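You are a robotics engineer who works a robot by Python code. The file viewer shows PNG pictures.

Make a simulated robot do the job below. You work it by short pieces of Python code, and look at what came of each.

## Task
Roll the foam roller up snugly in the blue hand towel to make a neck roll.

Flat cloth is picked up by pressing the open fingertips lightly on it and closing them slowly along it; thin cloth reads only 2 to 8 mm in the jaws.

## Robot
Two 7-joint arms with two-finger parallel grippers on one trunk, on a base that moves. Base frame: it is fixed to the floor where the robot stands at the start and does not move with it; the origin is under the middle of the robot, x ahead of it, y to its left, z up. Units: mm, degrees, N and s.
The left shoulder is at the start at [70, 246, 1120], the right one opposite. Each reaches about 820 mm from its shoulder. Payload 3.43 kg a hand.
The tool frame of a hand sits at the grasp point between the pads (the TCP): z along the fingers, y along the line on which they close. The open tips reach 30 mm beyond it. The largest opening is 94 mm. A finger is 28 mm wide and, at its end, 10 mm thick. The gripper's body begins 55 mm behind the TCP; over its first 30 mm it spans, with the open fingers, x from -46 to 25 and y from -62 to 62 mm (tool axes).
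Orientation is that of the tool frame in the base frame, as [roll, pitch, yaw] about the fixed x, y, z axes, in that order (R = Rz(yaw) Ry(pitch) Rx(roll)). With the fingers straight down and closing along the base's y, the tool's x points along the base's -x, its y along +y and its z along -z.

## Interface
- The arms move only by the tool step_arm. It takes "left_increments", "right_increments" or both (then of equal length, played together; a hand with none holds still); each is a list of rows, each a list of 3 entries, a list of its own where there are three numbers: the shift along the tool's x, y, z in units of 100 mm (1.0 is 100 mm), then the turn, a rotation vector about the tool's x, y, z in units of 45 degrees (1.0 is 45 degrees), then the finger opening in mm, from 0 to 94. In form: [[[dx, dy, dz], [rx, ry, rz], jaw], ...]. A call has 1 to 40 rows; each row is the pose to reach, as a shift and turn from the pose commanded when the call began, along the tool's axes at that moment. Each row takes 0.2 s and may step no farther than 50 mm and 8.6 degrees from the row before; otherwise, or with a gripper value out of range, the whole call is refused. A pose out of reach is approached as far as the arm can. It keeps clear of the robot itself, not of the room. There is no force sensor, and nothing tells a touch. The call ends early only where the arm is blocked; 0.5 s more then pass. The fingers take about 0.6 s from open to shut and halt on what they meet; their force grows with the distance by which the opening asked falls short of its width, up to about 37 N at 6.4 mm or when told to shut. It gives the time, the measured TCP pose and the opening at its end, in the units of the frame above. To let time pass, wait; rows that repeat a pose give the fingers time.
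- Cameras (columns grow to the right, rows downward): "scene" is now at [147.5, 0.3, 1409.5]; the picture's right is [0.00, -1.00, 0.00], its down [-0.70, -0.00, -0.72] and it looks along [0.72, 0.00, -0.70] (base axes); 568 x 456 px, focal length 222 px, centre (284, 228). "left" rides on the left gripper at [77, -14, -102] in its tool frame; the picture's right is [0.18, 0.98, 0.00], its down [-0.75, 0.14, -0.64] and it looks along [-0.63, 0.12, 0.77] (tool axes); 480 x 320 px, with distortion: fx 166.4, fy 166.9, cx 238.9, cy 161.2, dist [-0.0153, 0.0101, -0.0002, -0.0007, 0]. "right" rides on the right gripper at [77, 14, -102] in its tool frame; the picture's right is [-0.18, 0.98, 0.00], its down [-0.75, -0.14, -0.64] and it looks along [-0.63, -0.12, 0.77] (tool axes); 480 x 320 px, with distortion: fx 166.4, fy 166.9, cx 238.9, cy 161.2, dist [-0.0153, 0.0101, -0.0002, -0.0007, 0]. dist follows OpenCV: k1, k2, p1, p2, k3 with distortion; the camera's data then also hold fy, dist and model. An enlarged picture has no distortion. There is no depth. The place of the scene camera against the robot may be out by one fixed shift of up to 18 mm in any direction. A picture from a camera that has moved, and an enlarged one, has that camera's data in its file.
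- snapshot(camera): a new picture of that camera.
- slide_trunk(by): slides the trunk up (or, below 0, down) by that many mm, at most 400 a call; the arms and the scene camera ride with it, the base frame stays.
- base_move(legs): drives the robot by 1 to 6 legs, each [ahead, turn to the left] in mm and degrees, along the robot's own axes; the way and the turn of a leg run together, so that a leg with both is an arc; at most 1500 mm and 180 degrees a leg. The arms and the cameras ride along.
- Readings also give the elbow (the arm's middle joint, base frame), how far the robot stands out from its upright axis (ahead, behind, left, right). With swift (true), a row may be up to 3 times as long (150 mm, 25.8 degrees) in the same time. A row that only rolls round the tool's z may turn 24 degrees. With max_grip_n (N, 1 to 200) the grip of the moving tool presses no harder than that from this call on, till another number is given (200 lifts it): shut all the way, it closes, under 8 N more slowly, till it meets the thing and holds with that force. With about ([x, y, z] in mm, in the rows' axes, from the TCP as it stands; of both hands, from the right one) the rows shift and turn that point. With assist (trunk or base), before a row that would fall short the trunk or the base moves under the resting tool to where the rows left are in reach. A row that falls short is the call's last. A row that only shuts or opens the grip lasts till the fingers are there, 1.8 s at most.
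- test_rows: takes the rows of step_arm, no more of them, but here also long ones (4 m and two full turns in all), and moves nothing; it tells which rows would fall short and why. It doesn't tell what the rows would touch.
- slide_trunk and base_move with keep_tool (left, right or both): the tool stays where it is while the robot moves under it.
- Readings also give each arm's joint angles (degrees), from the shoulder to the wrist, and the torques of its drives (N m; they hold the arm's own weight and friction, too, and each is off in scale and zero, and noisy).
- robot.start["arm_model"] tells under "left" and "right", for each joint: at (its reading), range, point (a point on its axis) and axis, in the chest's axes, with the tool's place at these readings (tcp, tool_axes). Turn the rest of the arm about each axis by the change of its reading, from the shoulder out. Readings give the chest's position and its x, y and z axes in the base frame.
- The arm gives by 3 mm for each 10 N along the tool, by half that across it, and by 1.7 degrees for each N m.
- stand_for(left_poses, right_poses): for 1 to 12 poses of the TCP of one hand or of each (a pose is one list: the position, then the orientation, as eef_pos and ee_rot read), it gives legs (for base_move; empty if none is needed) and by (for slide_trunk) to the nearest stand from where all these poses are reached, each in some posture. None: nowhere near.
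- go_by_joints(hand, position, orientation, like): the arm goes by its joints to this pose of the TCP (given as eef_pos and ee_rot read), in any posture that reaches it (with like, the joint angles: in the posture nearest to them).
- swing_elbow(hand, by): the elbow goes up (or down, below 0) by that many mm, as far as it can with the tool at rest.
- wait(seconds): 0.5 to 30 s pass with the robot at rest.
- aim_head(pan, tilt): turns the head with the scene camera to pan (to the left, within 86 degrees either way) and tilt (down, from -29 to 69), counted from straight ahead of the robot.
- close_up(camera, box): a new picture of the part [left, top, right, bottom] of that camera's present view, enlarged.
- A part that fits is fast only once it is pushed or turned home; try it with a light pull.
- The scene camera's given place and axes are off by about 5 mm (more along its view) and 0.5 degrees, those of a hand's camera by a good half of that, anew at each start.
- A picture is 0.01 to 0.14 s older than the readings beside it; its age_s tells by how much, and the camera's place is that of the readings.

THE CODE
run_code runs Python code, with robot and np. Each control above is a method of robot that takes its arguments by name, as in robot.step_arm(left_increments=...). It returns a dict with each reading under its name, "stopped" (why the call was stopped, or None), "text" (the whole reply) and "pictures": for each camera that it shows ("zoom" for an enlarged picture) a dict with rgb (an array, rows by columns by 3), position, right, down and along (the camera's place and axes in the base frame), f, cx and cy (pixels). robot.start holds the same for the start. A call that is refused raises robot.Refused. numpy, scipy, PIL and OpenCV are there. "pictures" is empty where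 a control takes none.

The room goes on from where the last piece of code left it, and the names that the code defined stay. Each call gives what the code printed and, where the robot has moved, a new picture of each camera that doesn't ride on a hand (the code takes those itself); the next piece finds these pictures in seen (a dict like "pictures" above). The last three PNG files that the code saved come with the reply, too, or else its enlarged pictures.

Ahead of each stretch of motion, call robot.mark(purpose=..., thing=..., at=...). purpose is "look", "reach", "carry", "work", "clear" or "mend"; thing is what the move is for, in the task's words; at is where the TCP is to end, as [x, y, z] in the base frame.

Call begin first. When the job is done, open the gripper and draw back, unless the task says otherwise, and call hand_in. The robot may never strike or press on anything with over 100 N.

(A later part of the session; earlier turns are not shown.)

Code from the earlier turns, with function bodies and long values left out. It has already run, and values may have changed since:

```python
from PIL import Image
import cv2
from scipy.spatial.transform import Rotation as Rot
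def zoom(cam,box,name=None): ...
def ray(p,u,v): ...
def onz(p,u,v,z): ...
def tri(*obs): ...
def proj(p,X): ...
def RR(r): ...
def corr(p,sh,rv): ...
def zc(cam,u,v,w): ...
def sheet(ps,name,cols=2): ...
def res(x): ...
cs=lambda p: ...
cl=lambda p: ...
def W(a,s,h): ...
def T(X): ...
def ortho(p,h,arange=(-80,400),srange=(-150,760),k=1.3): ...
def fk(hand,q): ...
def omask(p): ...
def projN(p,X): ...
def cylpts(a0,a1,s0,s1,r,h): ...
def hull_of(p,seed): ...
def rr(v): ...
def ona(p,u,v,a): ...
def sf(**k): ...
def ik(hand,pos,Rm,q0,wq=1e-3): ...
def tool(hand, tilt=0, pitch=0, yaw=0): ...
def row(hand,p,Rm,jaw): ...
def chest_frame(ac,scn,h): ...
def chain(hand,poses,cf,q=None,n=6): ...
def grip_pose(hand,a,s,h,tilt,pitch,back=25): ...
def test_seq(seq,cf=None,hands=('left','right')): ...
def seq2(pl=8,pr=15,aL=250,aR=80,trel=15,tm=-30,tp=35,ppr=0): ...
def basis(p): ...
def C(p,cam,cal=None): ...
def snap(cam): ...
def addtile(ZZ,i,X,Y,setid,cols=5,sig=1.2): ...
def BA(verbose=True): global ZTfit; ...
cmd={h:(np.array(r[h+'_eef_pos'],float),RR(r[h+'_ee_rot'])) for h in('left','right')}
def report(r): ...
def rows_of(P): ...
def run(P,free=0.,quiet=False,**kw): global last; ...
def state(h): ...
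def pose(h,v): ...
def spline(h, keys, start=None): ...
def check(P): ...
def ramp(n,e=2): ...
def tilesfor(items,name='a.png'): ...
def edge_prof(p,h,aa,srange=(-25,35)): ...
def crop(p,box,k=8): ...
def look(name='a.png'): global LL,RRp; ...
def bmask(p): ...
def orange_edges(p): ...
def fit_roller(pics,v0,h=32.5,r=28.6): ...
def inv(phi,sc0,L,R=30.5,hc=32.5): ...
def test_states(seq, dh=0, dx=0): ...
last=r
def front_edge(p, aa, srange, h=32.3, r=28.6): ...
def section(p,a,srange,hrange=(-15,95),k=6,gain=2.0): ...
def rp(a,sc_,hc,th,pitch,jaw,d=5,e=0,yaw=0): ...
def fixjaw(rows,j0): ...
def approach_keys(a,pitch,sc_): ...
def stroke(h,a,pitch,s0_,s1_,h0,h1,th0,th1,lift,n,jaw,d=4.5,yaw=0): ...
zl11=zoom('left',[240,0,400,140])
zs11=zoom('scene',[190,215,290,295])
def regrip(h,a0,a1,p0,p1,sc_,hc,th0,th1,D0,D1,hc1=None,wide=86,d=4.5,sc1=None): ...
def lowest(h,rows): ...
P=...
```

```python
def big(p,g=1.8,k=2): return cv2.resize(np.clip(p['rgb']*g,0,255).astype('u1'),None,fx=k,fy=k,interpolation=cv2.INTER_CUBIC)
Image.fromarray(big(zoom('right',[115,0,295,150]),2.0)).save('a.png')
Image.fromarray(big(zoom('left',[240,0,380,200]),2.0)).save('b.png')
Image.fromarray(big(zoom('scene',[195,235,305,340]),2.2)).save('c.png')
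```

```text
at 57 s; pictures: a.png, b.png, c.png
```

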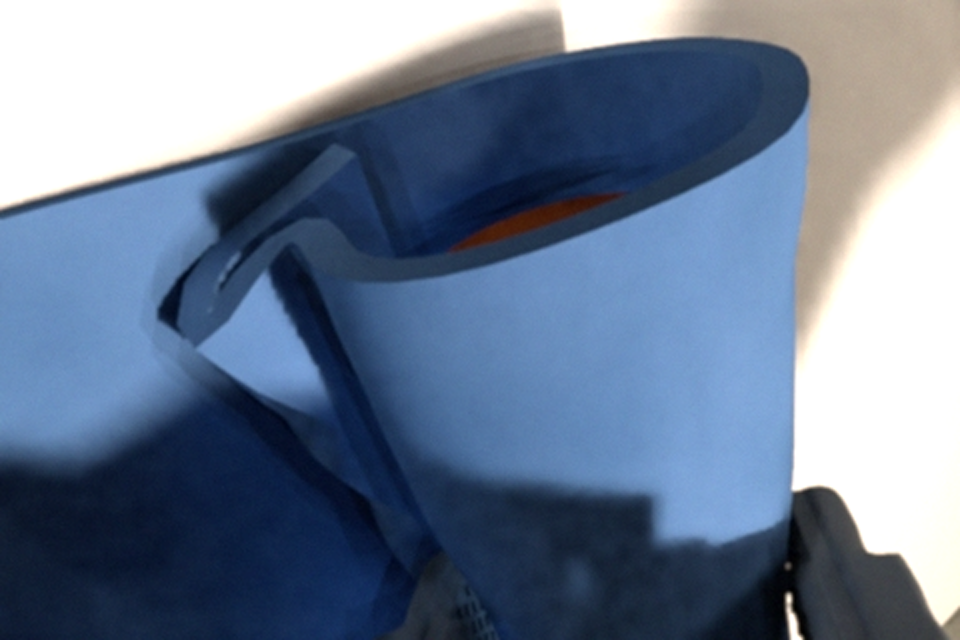

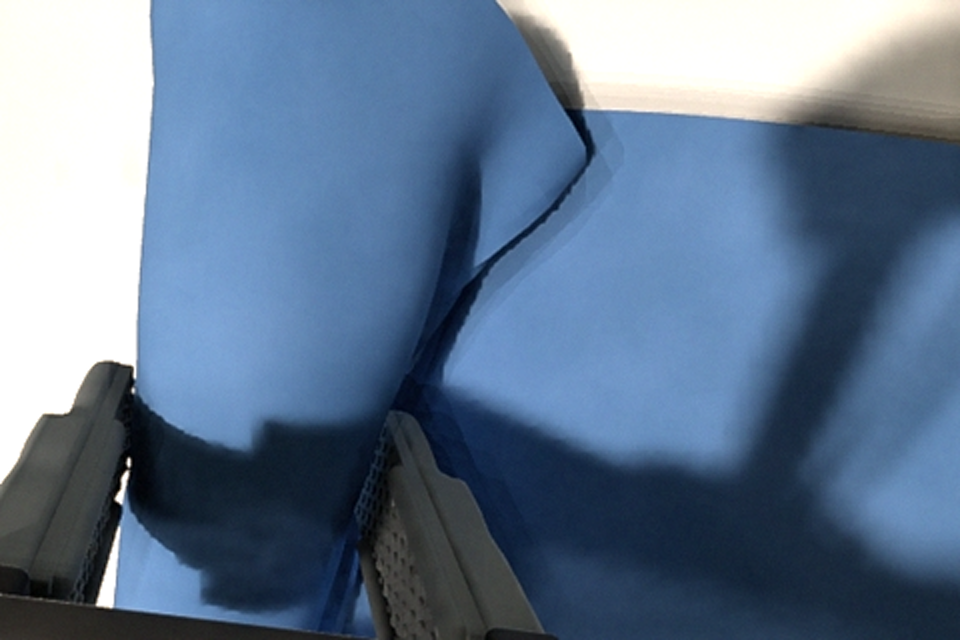

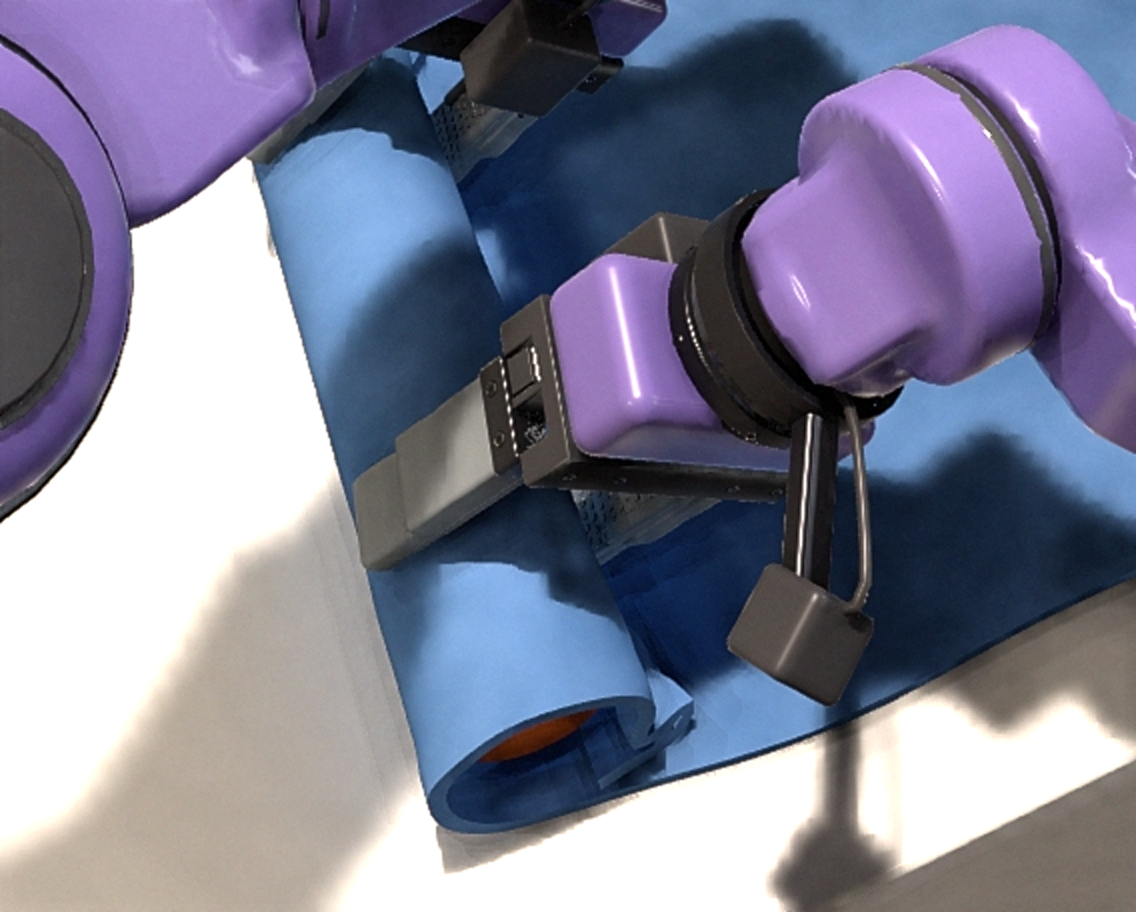

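```python
def shift(h,a,pitch,keys,th,jaw=50,d=4.5):
    return spline(h,[(k,rp(a,s,hh,t if t is not None else th,pitch,jaw,d)) for k,s,hh,t in keys])
for thE,sE in [(41,236),(38,236),(36,236)]:
    ks=[(2,214,42,41),(4,226,45,(41+thE)/2),(6,sE,45,thE)]
    P={'left':shift('left',255,11,ks,41),'right':shift('right',85,15,ks,41)}
    print(thE,sE)
    if check(P):
        robot.mark(purpose='mend',thing='blue hand towel',at=P['left'][-1][0].round().tolist())
        r=run(P)
        look()
        zs9=C(zoom('scene',[195,272,291,349]),'scene');Image.fromarray(section(zs9,3,(160,310),k=5)).save('b.png')
        break
```

```text
41 236
left 6 rows, max step [6.7 0. ]
right 6 rows, max step [6.7 0. ]
every row is in reach
left tcp [247.9 252.4  65.1] tip [253.4 233.2  42.8] err [-1.4  0.1  1.3] rot err [-0.2 -0.3  0.2] w 63.6 q [86.0, -19.0, 32.0, 11.0, -23.0, -127.0, -89.0] tau [19.97, -1.15, -0.67, -8.7, -0.9, -0.65, 0.35]
right tcp [ 76.8 251.2  63.1] tip [ 84.7 232.1  41.3] err [-0.4 -0.8 -0.4] rot err [ 0.2  0.1 -0.1] w 63.6 q [53.0, 24.0, 117.0, 98.0, 58.0, 78.0, -162.0] tau [12.89, -0.5, 7.04, 4.26, 0.88, 0.0, 0.21]
t 59.0 stopped None chest z 1120.6
["left joints allow a turn about the tool's z of: [80.0, -260.0]", "right joints allow a turn about the tool's z of: [80.0, -10.0]"]
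at 59 s; pictures: scene, a.png, b.png
```

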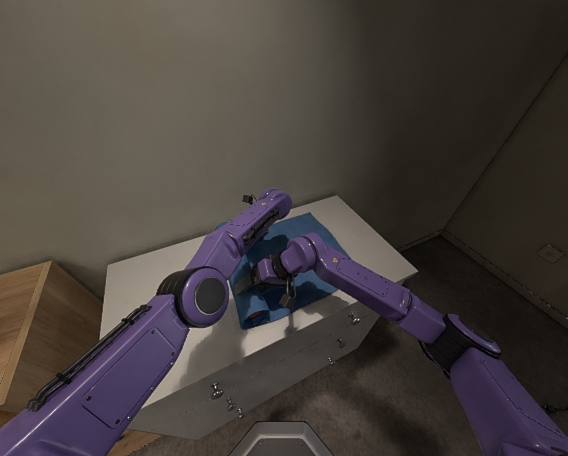

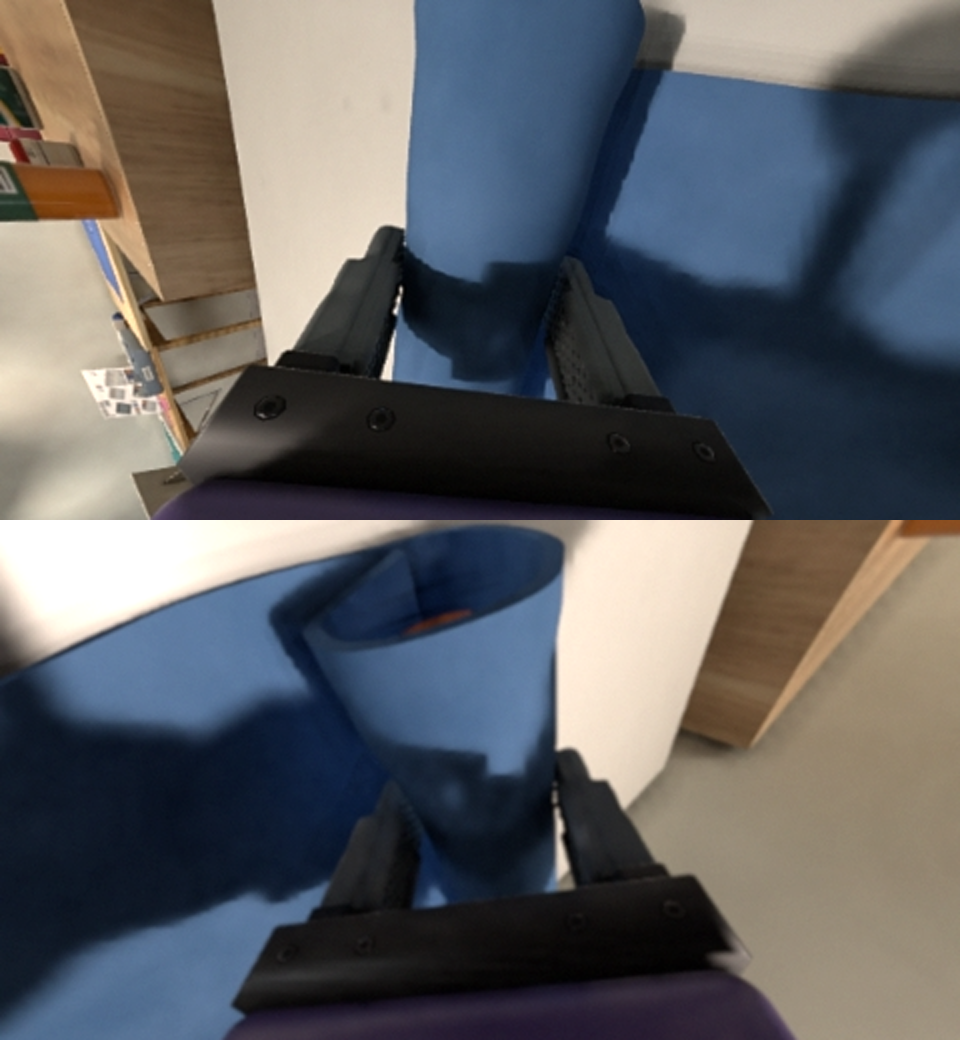

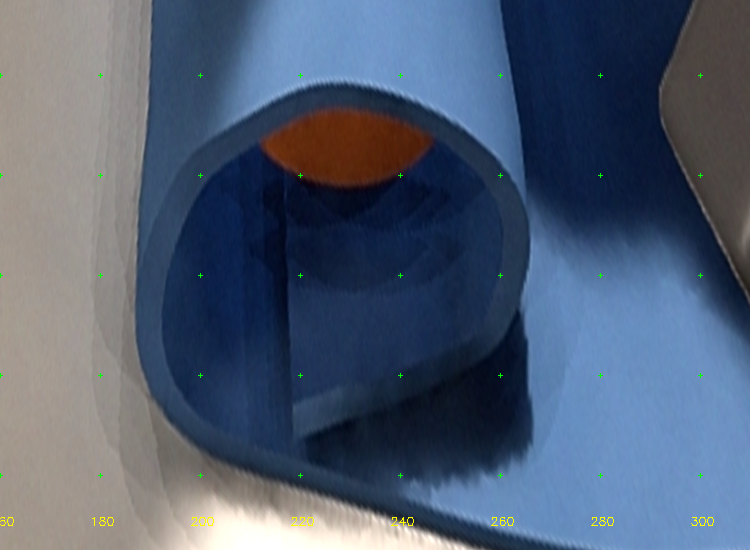

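```python
for thE,sE in [(41,238),(41,236),(40,236)]:
    ks=[(1,236,42.5,41),(3,sE,35.5,thE)]
    P={'left':shift('left',255,11,ks,41),'right':shift('right',85,15,ks,41)}
    print(thE,sE)
    if check(P):
        robot.mark(purpose='work',thing='foam roller in the towel',at=P['left'][-1][0].round().tolist())
        r=run(P)
        look()
        zs9=C(zoom('scene',[195,272,291,349]),'scene');Image.fromarray(section(zs9,3,(160,310),k=5)).save('b.png')
        break
```

```text
41 238
left 3 rows, max step [4.1 0. ]
right 3 rows, max step [4.1 0. ]
left hand would fall short: row 3 (row 3: the arm is stretched; short by 5.0 mm and 0.0 degrees; the last pose is in reach with the trunk moved by -50.0 mm; with assist the robot looks for a place from which the rows are in reach)
41 236
left 3 rows, max step [3.8 0. ]
right 3 rows, max step [3.8 0. ]
every row is in reach
left tcp [248.4 252.1  57. ] tip [254.  232.8  34.7] err [-0.9 -0.3  2.7] rot err [-0.2 -0.1  0.2] w 63.6 q [84.0, -19.0, 34.0, 8.0, -27.0, -127.0, -90.0] tau [18.42, -2.23, 0.27, -8.11, -0.33, -0.49, 0.36]
right tcp [ 74.7 251.2  55.3] tip [ 82.5 232.   33.6] err [-2.5 -0.8  1.3] rot err [0.4 0.1 0.2] w 63.6 q [52.0, 24.0, 117.0, 97.0, 58.0, 77.0, -162.0] tau [11.75, 1.49, 6.58, 2.88, -0.16, 0.08, 0.17]
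t 60.2 stopped None chest z 1119.6
["left joints allow a turn about the tool's z of: [0.0, 0.0]", "right joints allow a turn about the tool's z of: [80.0, -10.0]"]
at 60 s; pictures: scene, a.png, b.png
```

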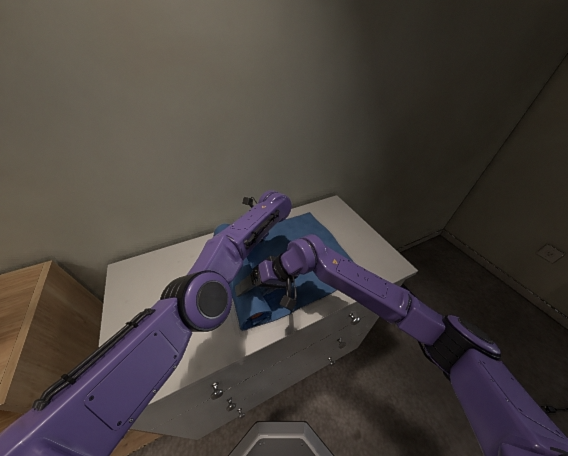

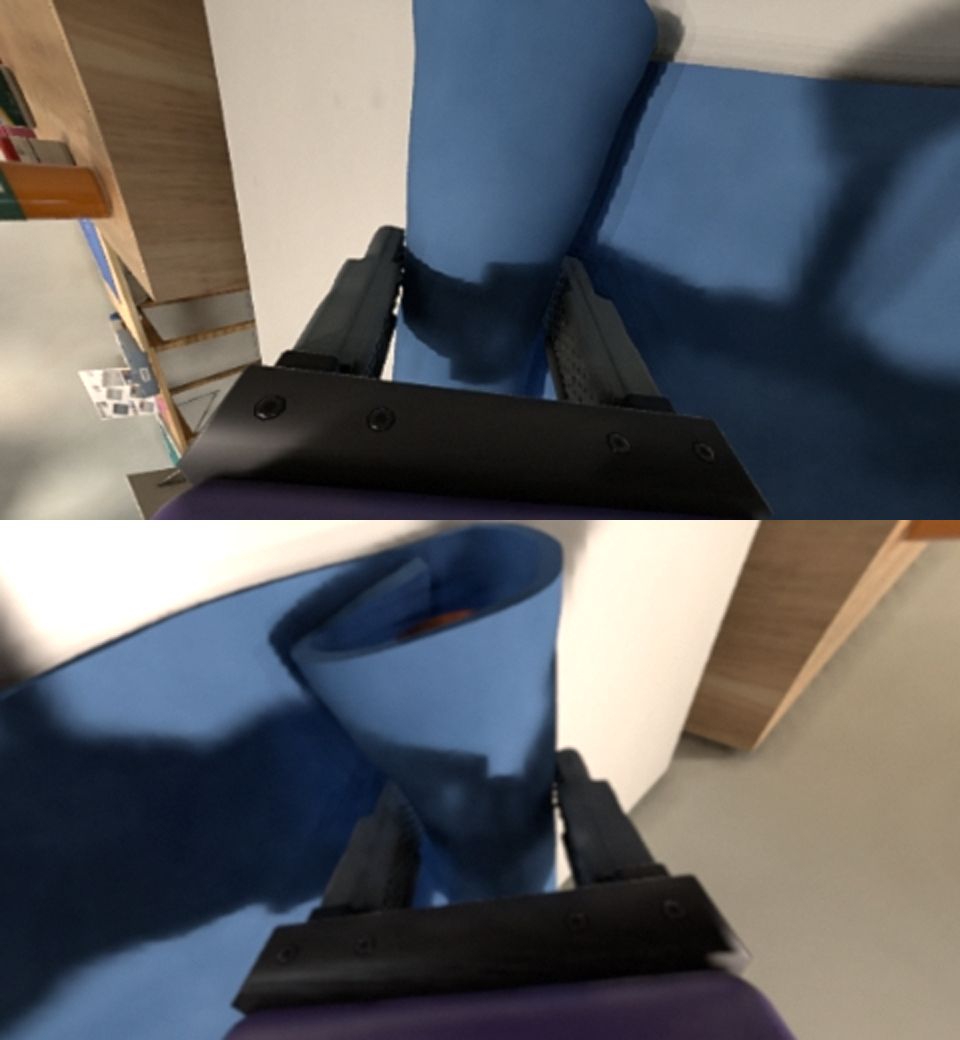

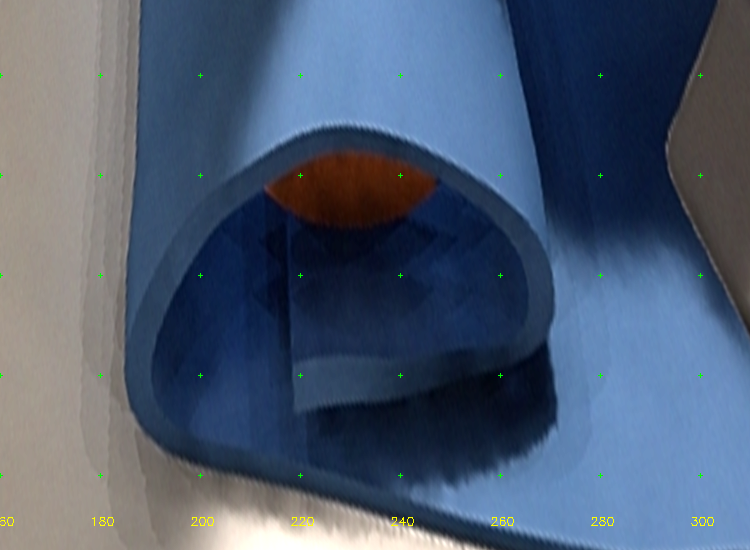

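```python
for h in('left','right'): print(state(h).round(1))
rows=regrip('left',255,198,11,12,236,37,41,-33,64,64,wide=92)
P={'left':rows}
print([round(q[2]) for q in P['left']],np.array(lowest('left',P['left'])))
if check(P):
    robot.mark(purpose='reach',thing='foam roller in the towel',at=P['left'][-1][0].round().tolist())
    r=run(P)
    if 58<r['left_width']<72:
        R_=[(cmd['right'][0],cmd['right'][1],71.)]+fixjaw(spline('right',[(1,rp(84,236,37,40,15,78,0,-3.5)),(2,rp(82,236,37,38,15,88,-14,-6)),(4,rp(70,240,37,33,14,94,-62,-4)),(8,[-10,385,185,15,7,-12,94]),(11,[-55,455,235,3,1,-20,94]),(12,[-60,462,240,0,0,-21,94])]),71)
        P={'right':R_}
        if check(P):
            robot.mark(purpose='clear',thing='foam roller in the towel',at=P['right'][-1][0].round().tolist())
            r=run(P,free=.5)
    look()
    zs9=C(zoom('scene',[195,272,291,349]),'scene');Image.fromarray(section(zs9,3,(160,310),k=5)).save('b.png')
```

```text
[255.  233.   32.1  41.   11.    0.   50. ]
[ 85.  233.   32.1  41.   15.    0.   50. ]
[71, 76, 82, 92, 92, 92, 92, 92, 92, 83, 77, 71, 50] [ 2.4  7.5 13.  16.6 21.9 28.5 35.8 28.6 22.  17.5 11.9  8.1 10. ]
left 13 rows, max step [8.  7.9]
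every row is in reach
left tcp [190.3 222.5  57.2] tip [196.5 238.4  32.5] err [-1.5  0.  -0.6] rot err [ 0.3  0.  -0.2] w 63.8 q [120.0, 40.0, 38.0, 106.0, -77.0, -25.0, -87.0] tau [16.76, -2.33, 7.67, -4.4, 0.08, 1.13, 0.5]
right tcp [ 76.2 251.8  56.6] tip [ 84.1 232.7  34.9] err [-1.  -0.2  2.6] rot err [ 0.4 -0.1 -0.2] w 63.6 q [52.0, 24.0, 117.0, 97.0, 58.0, 76.0, -162.0] tau [11.27, -0.12, 5.85, 3.01, 0.13, -0.06, -0.08]
t 64.9 stopped None chest z 1122.8
["left joints allow a turn about the tool's z of: [90.0, -360.0]"]
right 13 rows, max step [45.1  6.2]
every row is in reach
left tcp [190.5 222.5  57.2] tip [196.6 238.4  32.5] err [-1.3  0.1 -0.6] rot err [ 0.2 -0.2  0. ] w 63.9 q [120.0, 40.0, 38.0, 106.0, -77.0, -25.0, -86.0] tau [15.66, -2.66, 7.01, -4.15, -0.02, 0.62, 0.29]
right tcp [-60.4 462.  271.2] tip [-60.4 461.8 241.2] err [-0.4  0.   1.2] rot err [ 0.4  0.1 -0.1] w 92.3 q [104.0, 51.0, 101.0, 111.0, 56.0, 136.0, -171.0] tau [11.95, -0.65, 7.48, -1.52, -0.05, 0.09, 0.14]
t 68.5 stopped None chest z 1122.0
["right joints allow a turn about the tool's z of: [360.0, 0.0]"]
at 69 s; pictures: scene, a.png, b.png
```

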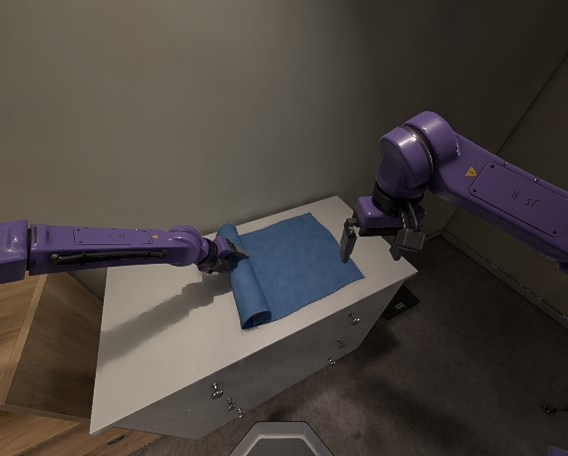

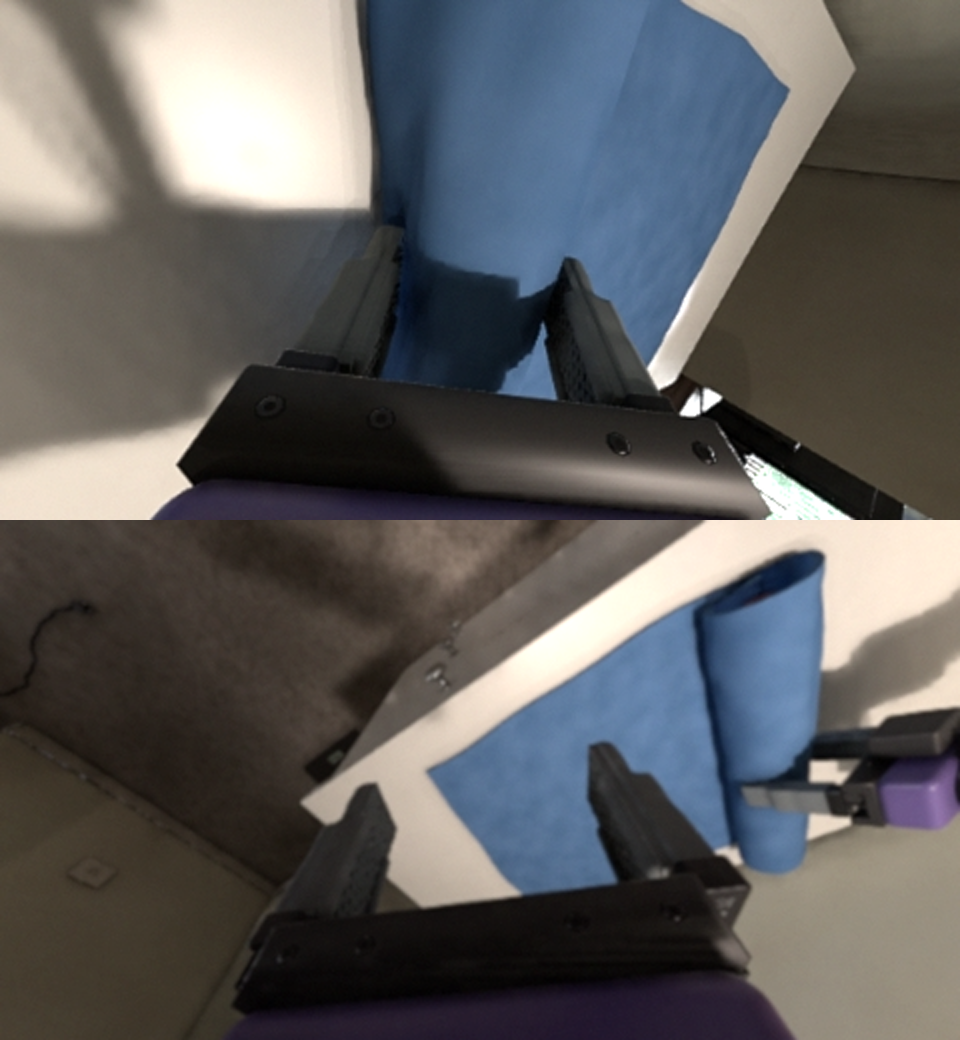

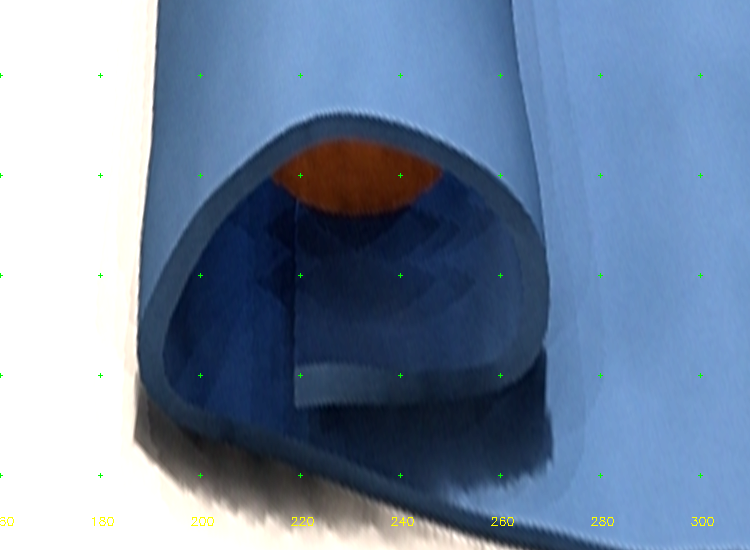

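```python
P={'left':stroke('left',198,12,236,236,36,35.5,-33,3,0,6,50)}
def sec(name='b.png',s0=160):
    global zs9
    zs9=C(zoom('scene',[195,272,291,349]),'scene');Image.fromarray(section(zs9,3,(s0,s0+150),k=5,gain=1.8)).save(name)
def top(name='c.png'):
    global zt
    zt=C(zoom('scene',[190,195,380,347]),'scene');Image.fromarray(ortho(zt,4,(-40,380),(140,620),1.6)).save(name)
if check(P):
    robot.mark(purpose='work',thing='foam roller in the towel',at=P['left'][-1][0].round().tolist())
    r=run(P)
    look();sec();top()
```

```text
left 6 rows, max step [3.1 7.2]
every row is in reach
left tcp [191.8 237.2  61.6] tip [197.9 235.6  32.3] err [ 0.  -0.1  1.3] rot err [ 0.  -0.3  0.2] w 63.6 q [120.0, 15.0, 40.0, 88.0, -49.0, -65.0, -82.0] tau [16.03, -0.09, 3.66, -5.83, 0.1, -0.28, 0.34]
right tcp [-60.8 462.3 271.6] tip [-60.7 462.1 241.6] err [-0.6  0.3  1. ] rot err [ 0.2  0.  -0.1] w 92.3 q [104.0, 51.0, 101.0, 111.0, 56.0, 136.0, -171.0] tau [11.64, 0.14, 7.93, -1.56, 0.14, -0.01, 0.18]
t 70.3 stopped None chest z 1122.4
["left joints allow a turn about the tool's z of: [100.0, -190.0]"]
at 70 s; pictures: scene, a.png, b.png, c.png
```

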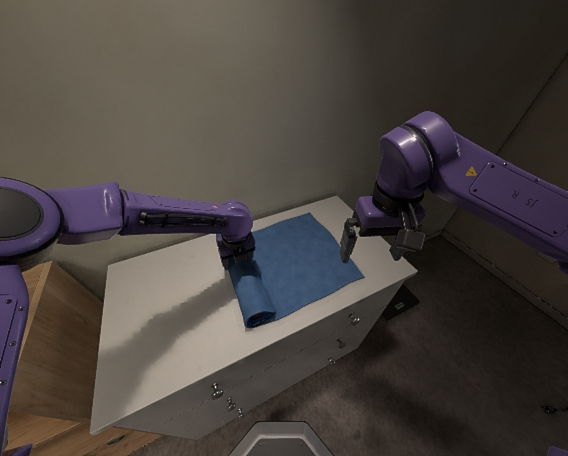

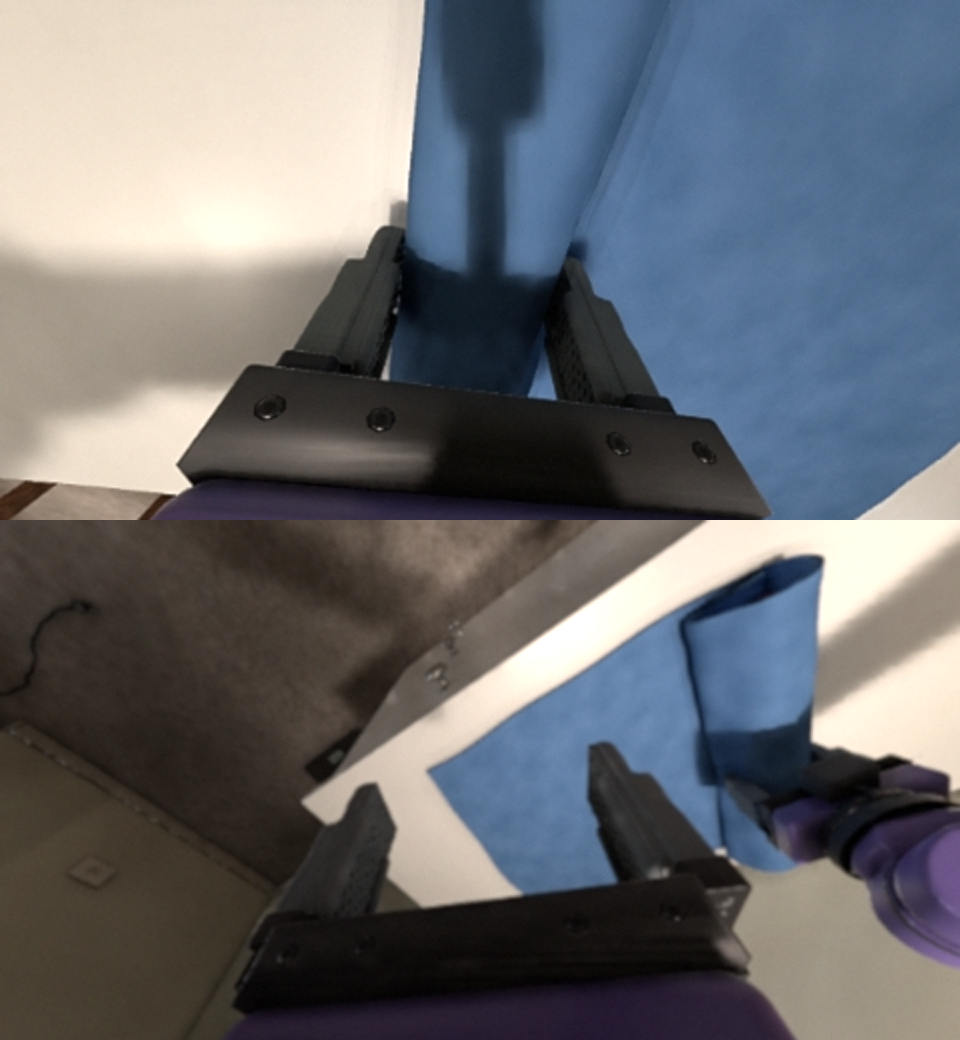

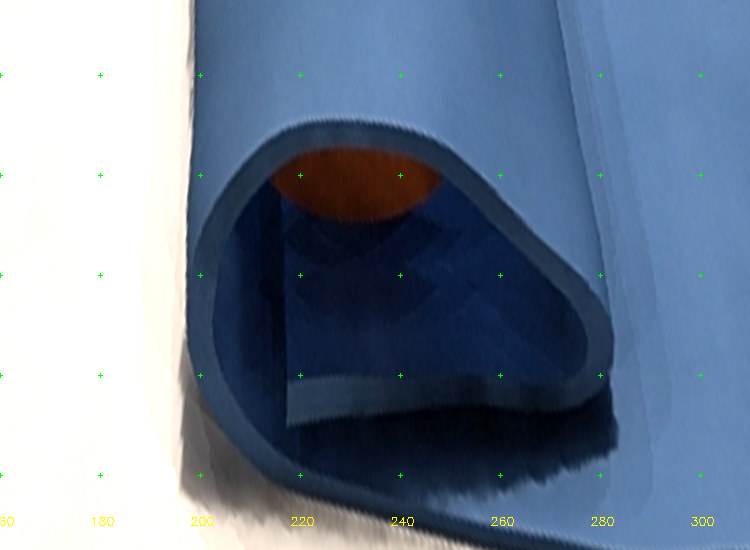

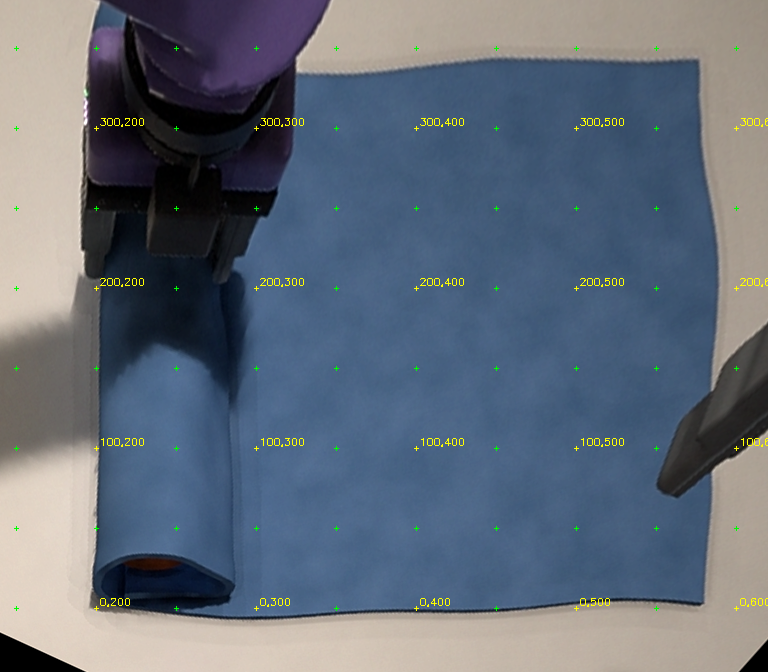

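```python
P={'left':shift('left',198,12,[(1,238,38,3),(4,258,38.5,3),(6,259,33,3)],3)}
if check(P):
    robot.mark(purpose='work',thing='foam roller in the towel',at=P['left'][-1][0].round().tolist())
    r=run(P);sec('a.png',170)
    P={'left':stroke('left',198,12,259,259,33,33,3,35,0,6,50)}
    if check(P):
        r=run(P);sec('b.png',170);top()
```

```text
left 6 rows, max step [8.8 0. ]
every row is in reach
left tcp [190.3 259.7  60.6] tip [196.5 258.1  31.3] err [-1.5 -0.6  2.8] rot err [ 0.1 -0.1  0.3] w 63.6 q [118.0, 11.0, 41.0, 83.0, -47.0, -66.0, -82.0] tau [16.29, -0.47, 4.62, -6.0, 0.05, 0.51, 0.37]
right tcp [-61.  462.1 271.7] tip [-60.9 461.9 241.7] err [-0.7  0.1  1.1] rot err [ 0.2  0.1 -0. ] w 92.3 q [104.0, 51.0, 101.0, 111.0, 56.0, 136.0, -171.0] tau [11.37, 0.08, 7.61, -1.39, 0.08, -0.06, 0.07]
t 72.0 stopped None chest z 1122.5
["left joints allow a turn about the tool's z of: [100.0, -190.0]"]
left 6 rows, max step [2.8 6.4]
every row is in reach
left tcp [192.6 274.7  55.8] tip [198.7 257.8  31.7] err [0.8 1.4 2.4] rot err [-0.1 -0.1  0.3] w 63.6 q [105.0, -13.0, 34.0, 49.0, -24.0, -108.0, -78.0] tau [16.62, 0.5, 1.25, -7.13, 0.01, -0.43, 0.38]
right tcp [-63.  462.1 271.1] tip [-62.9 462.  241.1] err [-2.8  0.1  0.5] rot err [ 0.2  0.1 -0. ] w 92.3 q [104.0, 51.0, 101.0, 111.0, 56.0, 136.0, -171.0] tau [11.4, 0.01, 7.82, -1.44, 0.09, 0.06, 0.12]
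t 73.7 stopped None chest z 1122.4
["left joints allow a turn about the tool's z of: [130.0, -100.0]"]
at 74 s; pictures: scene, a.png, b.png, c.png
```

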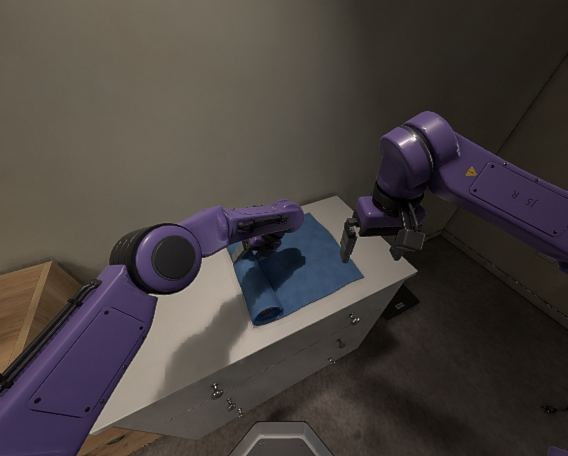

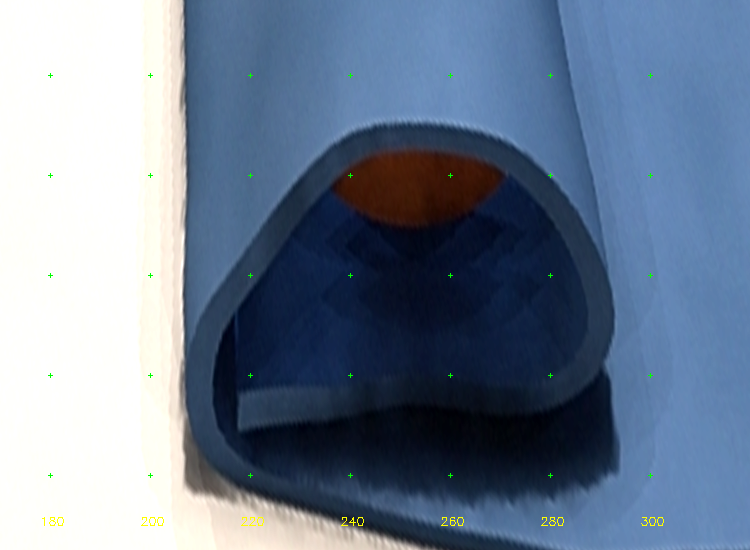

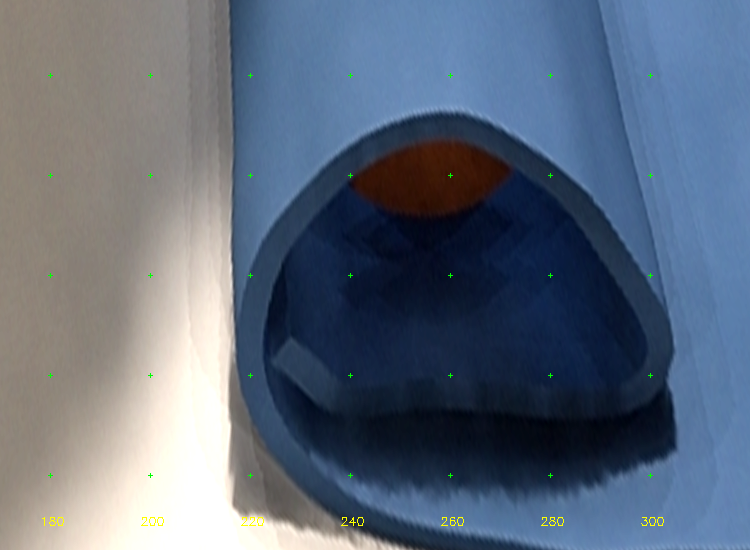

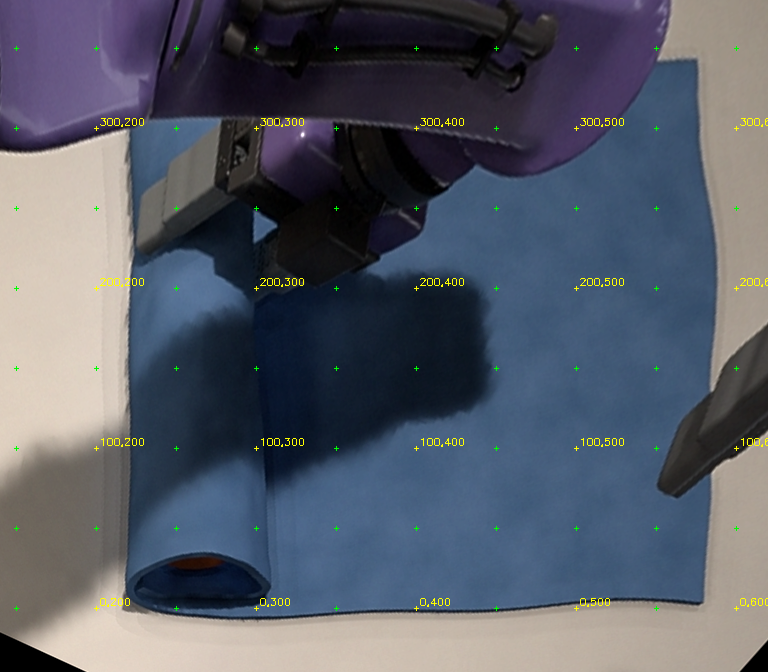

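```python
def strokes_seq(ss,pitch,a=175,t0=-38,t1=38):
    seq=[]
    for s0_,s1_ in ss:
        seq+=[(rp(a,s0_,38,0,pitch,86),None),(rp(a,s0_,38,t0,pitch,70),None),(rp(a,(s0_+s1_)/2,38,0,pitch,70),None),(rp(a,s1_,39,t1,pitch,70),None)]
    return seq
def test_left(seq,dh=0):
    cp=np.array(last['chest position']);Rz=Rot.from_euler('z',-dh,degrees=True).as_matrix()
    out=[]
    for v,_ in seq:
        p,Rm,j=pose('left',v);out.append({'left':(Rz@(p-cp)+cp,Rz@Rm,j)})
    return test_seq(out,hands=('left',))
for pitch in (12,16,20): print(pitch,test_left(strokes_seq([(259,315)],pitch))[:140])
for dh in (-15,-20,-25,-30,-35,-40):
  for pitch in (12,18):
    print(dh,pitch,test_left(strokes_seq([(315,362),(362,410)],pitch),dh)[:110],'|',test_left(strokes_seq([(259,315)],pitch),dh)[:60],'|',test_left(strokes_seq([(410,450)],pitch),dh)[:60])
```

```text
12 every row is in reach
16 every row is in reach
20 every row is in reach
-15 12 left hand would fall short: row 8 (row 8: the arm is stretched; short by 6.0 mm and 6.0 degrees; no clear post | every row is in reach | left hand would fall short: row 4 (row 4: the arm is stretch
-15 18 every row is in reach | every row is in reach | left hand would fall short: row 4 (row 4: the arm is stretch
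-20 12 every row is in reach | every row is in reach | left hand would fall short: row 4 (row 4: the arm is stretch
-20 18 every row is in reach | every row is in reach | left hand would fall short: row 4 (row 4: the arm is stretch
-25 12 every row is in reach | every row is in reach | every row is in reach
-25 18 every row is in reach | every row is in reach | every row is in reach
-30 12 every row is in reach | every row is in reach | every row is in reach
-30 18 every row is in reach | every row is in reach | every row is in reach
-35 12 every row is in reach | every row is in reach | every row is in reach
-35 18 every row is in reach | every row is in reach | every row is in reach
-40 12 every row is in reach | every row is in reach | every row is in reach
-40 18 every row is in reach | every row is in reach | every row is in reach
at 74 s; pictures: scene
```

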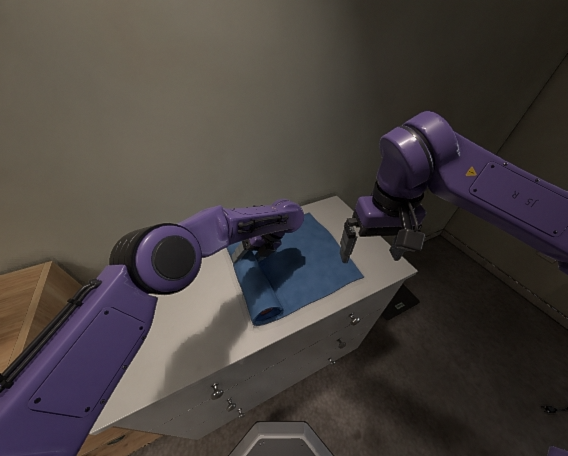

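```python
def regrip2(a0,a1,p0,p1,sc_,hc,th0,th1,D0,D1,e0=0,e1=0,wide=92,back=7,d=4.5,h='left'):
    rows=[(cmd[h][0],cmd[h][1],min(94,D0+7))]
    n=int(np.ceil((th0-th1)/7.9+1.5));U=ramp(n,2)
    for i,u in enumerate(U):
        th=th0+(th1-th0)*u
        w=min(94,np.interp(i,[0,1,2,n-4,n-3,n-2,n-1],[D0+13,min(wide,D0+20),wide,wide,min(wide,D1+21),D1+14,D1+7]))
        lo=np.clip((abs(th)-10)/25,0,1);D=D0+(D1-D0)*u
        e=e0+(e1-e0)*u-np.sign(th)*lo*max(0,(w-D)/2-4.5)
        dd=d-np.interp(i,[-1,1.5,n-3.5,n-1],[0,back,back,0])
        rows.append(pose(h,rp(a0+(a1-a0)*u,sc_,hc,th,p0+(p1-p0)*u,w,dd,e)))
    out=[];j=0
    for k,(p,Rm,w) in enumerate(rows):
        if abs(w-j)>=3.2: j=w
        out.append((p,Rm,j))
    out.append((out[-1][0],out[-1][1],D1-16))
    return out
def stroke2(a,pitch,s0_,s1_,h0,h1,th0,th1,jaw,e=0,lift=0,d=4.5,h='left'):
    n=int(np.ceil((th1-th0)/7.6+1))
    return [pose(h,rp(a,s0_+(s1_-s0_)*u,h0+(h1-h0)*u+lift*max(0,np.sin(np.pi*u))**.8,th0+(th1-th0)*u,pitch,jaw,d,e)) for u in ramp(n,1.5)]
P={'left':regrip2(198,172,12,13,259,37,35,-38,64,67,0,-1.6)}
print([round(q[2]) for q in P['left']],np.array(lowest('left',P['left'])))
if check(P):
    robot.mark(purpose='reach',thing='foam roller in the towel',at=P['left'][-1][0].round().tolist())
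    r=run(P);sec('a.png',170)
    w=r['left_width'];e=-(w-63.7)/2
    if 60<w<74:
        P={'left':stroke2(172,13,259,313,37,37.5,-38,40,51,e)}
        if check(P):
            robot.mark(purpose='work',thing='foam roller in the towel',at=P['left'][-1][0].round().tolist())
            r=run(P)
            zs9=C(zoom('scene',[225,262,321,339]),'scene');Image.fromarray(section(zs9,3,(230,380),k=5,gain=1.8)).save('b.png');look('c.png')
```

```text
[71, 77, 84, 92, 92, 92, 92, 92, 92, 88, 81, 74, 51] [ 3.  10.5 16.3 22.2 28.4 35.6 32.6 25.4 19.3 13.   7.   3.3  6.4]
left 13 rows, max step [8.2 7.8]
every row is in reach
left tcp [164.4 241.2  55.6] tip [171.1 259.1  32.5] err [-0.8 -1.4  0.1] rot err [ 0.1 -0.2  0.2] w 63.5 q [122.0, 37.0, 35.0, 111.0, -102.0, -16.0, -61.0] tau [14.82, -2.13, 6.3, -4.24, -0.08, 0.57, 0.36]
right tcp [-62.7 461.7 271.1] tip [-62.7 461.5 241.1] err [-2.5 -0.3  0.5] rot err [ 0.2  0.  -0.1] w 92.3 q [104.0, 51.0, 101.0, 111.0, 56.0, 136.0, -171.0] tau [11.62, -0.01, 7.94, -1.37, 0.08, 0.02, 0.17]
t 78.3 stopped None chest z 1122.2
["left joints allow a turn about the tool's z of: [170.0, -240.0]"]
left 12 rows, max step [8.  7.1]
every row is in reach
left tcp [163.8 327.5  57.8] tip [170.5 309.4  34.8] err [-1.4 -1.5  1.4] rot err [-1.9 -0.2  0. ] w 63.5 q [87.0, -24.0, 53.0, 20.0, -36.0, -132.0, -71.0] tau [18.77, -2.17, 0.99, -6.3, -0.51, -0.69, 0.36]
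right tcp [-62.5 461.9 270.9] tip [-62.5 461.7 240.9] err [-2.3 -0.1  0.3] rot err [ 0.2  0.  -0.1] w 92.3 q [104.0, 51.0, 102.0, 112.0, 56.0, 136.0, -171.0] tau [11.65, 0.35, 7.99, -1.24, 0.09, 0.05, 0.15]
t 81.4 stopped None chest z 1122.0
["left joints allow a turn about the tool's z of: [100.0, -240.0]"]
at 82 s; pictures: scene, a.png, b.png, c.png
```

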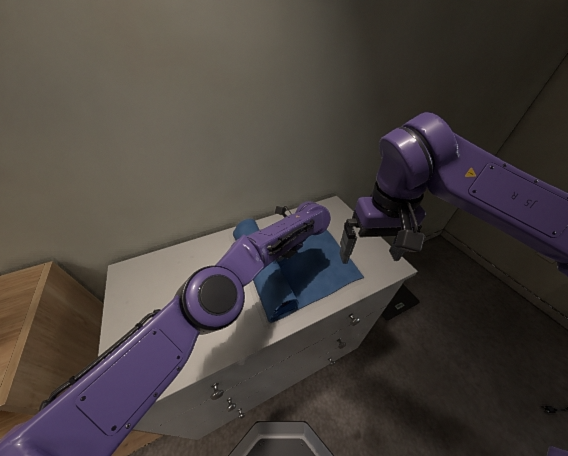

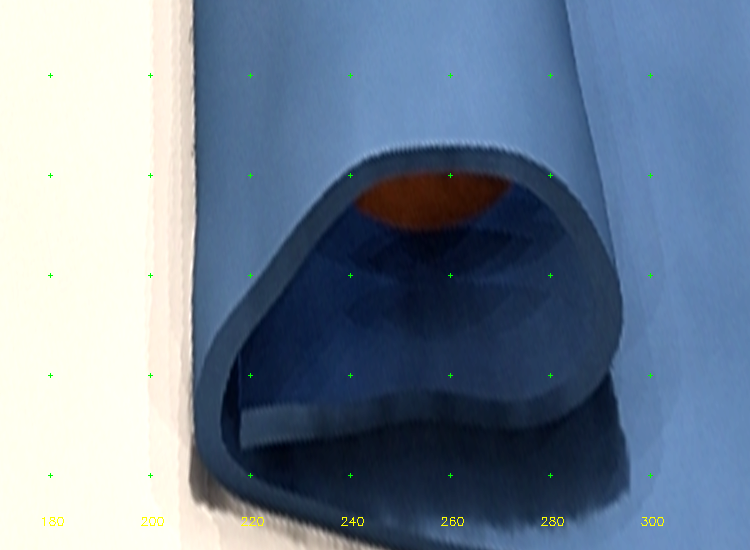

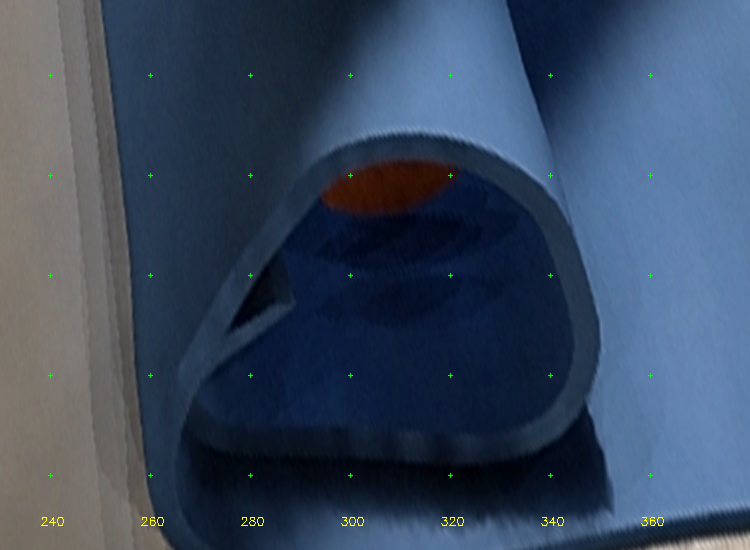

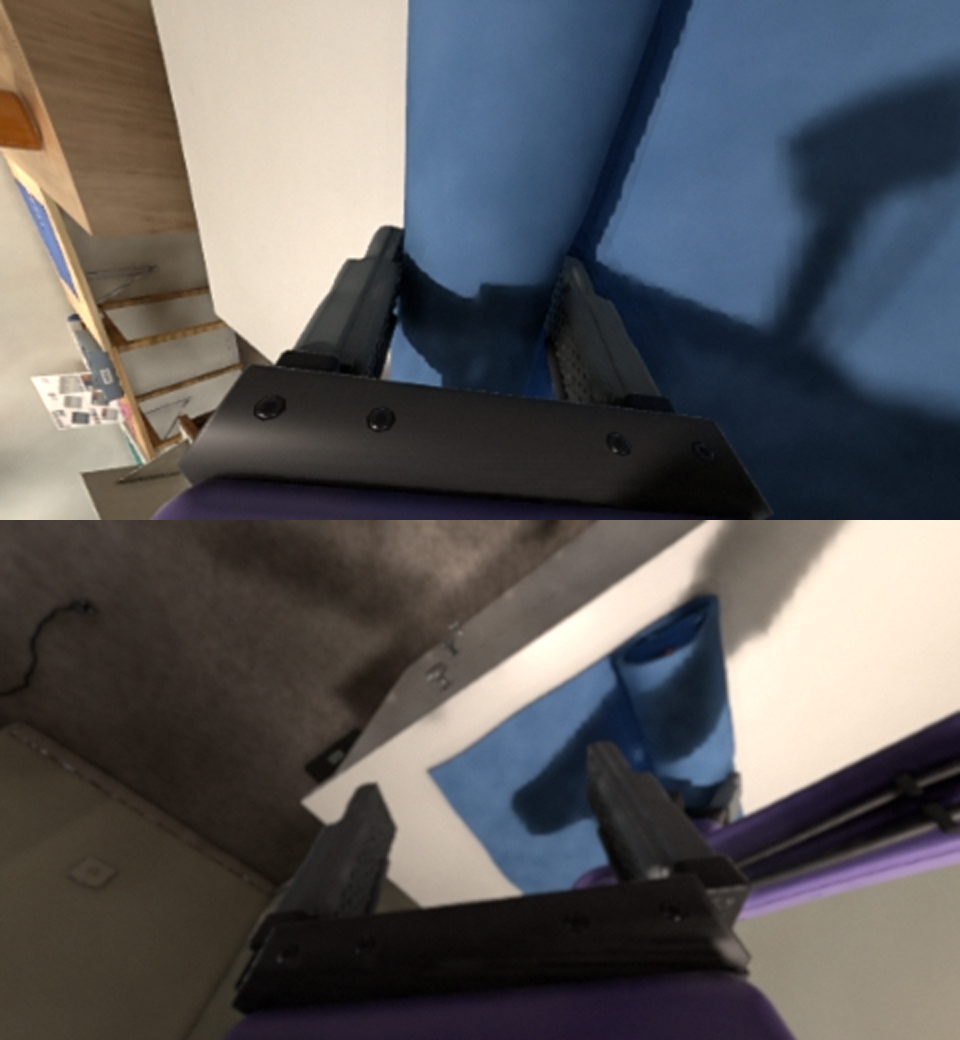

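```python
print(test_left(strokes_seq([(313,358),(358,403),(403,440)],13),-28))
robot.mark(purpose='work',thing='foam roller in the towel',at=cmd['left'][0].round().tolist())
r=robot.base_move(legs=[[0,-28]],keep_tool='left');last=r
cmd['right']=(np.array(r['right_eef_pos'],float),RR(r['right_ee_rot']))
report(r);print(r['robot x, y, heading'],r['stands out'])
S_=snap('scene')
def zat(cam,X,w,P=None):
    P=snap(cam) if P is None else P
    u,v=proj(C(P,cam),X);return C(zc(cam,u,v,w),cam)
def sec(name,s_,a=0):
    global zs9
    zs9=zat('scene',W(a,s_,35),96);im=section(zs9,a,(s_-75,s_+75),k=5,gain=1.8)
    if name: Image.fromarray(im).save(name)
    return im
def top(name,s0=220,h=4):
    global zt
    zt=zat('scene',W(150,s0+190,10),230);Image.fromarray(ortho(zt,h,(-40,400),(s0,s0+420),1.8)).save(name)
sec('a.png',313);top('b.png')
```

```text
every row is in reach
left tcp [163.  335.4  58.6] tip [170.  317.5  35.6] err [-2.3  6.5  2.2] rot err [-1.9 -0.  -0.9] w 63.5 q [111.0, 29.0, 42.0, 85.0, -36.0, -118.0, -50.0] tau [18.36, -1.7, 5.13, -5.2, -0.09, -0.55, 0.4]
right tcp [-268.1  572.7  270.9] tip [-268.   572.5  240.9] err [0. 0. 0.] rot err [0. 0. 0.] w 92.3 q [104.0, 51.0, 101.0, 112.0, 57.0, 135.0, -170.0] tau [11.47, -0.57, 7.99, -1.54, 0.12, -0.08, 0.24]
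t 88.6 stopped None chest z 1122.4
[128.0, -6.1, -45.6] [615.0, 272.0, 448.0, 523.0]
at 89 s; pictures: scene, a.png, b.png
```

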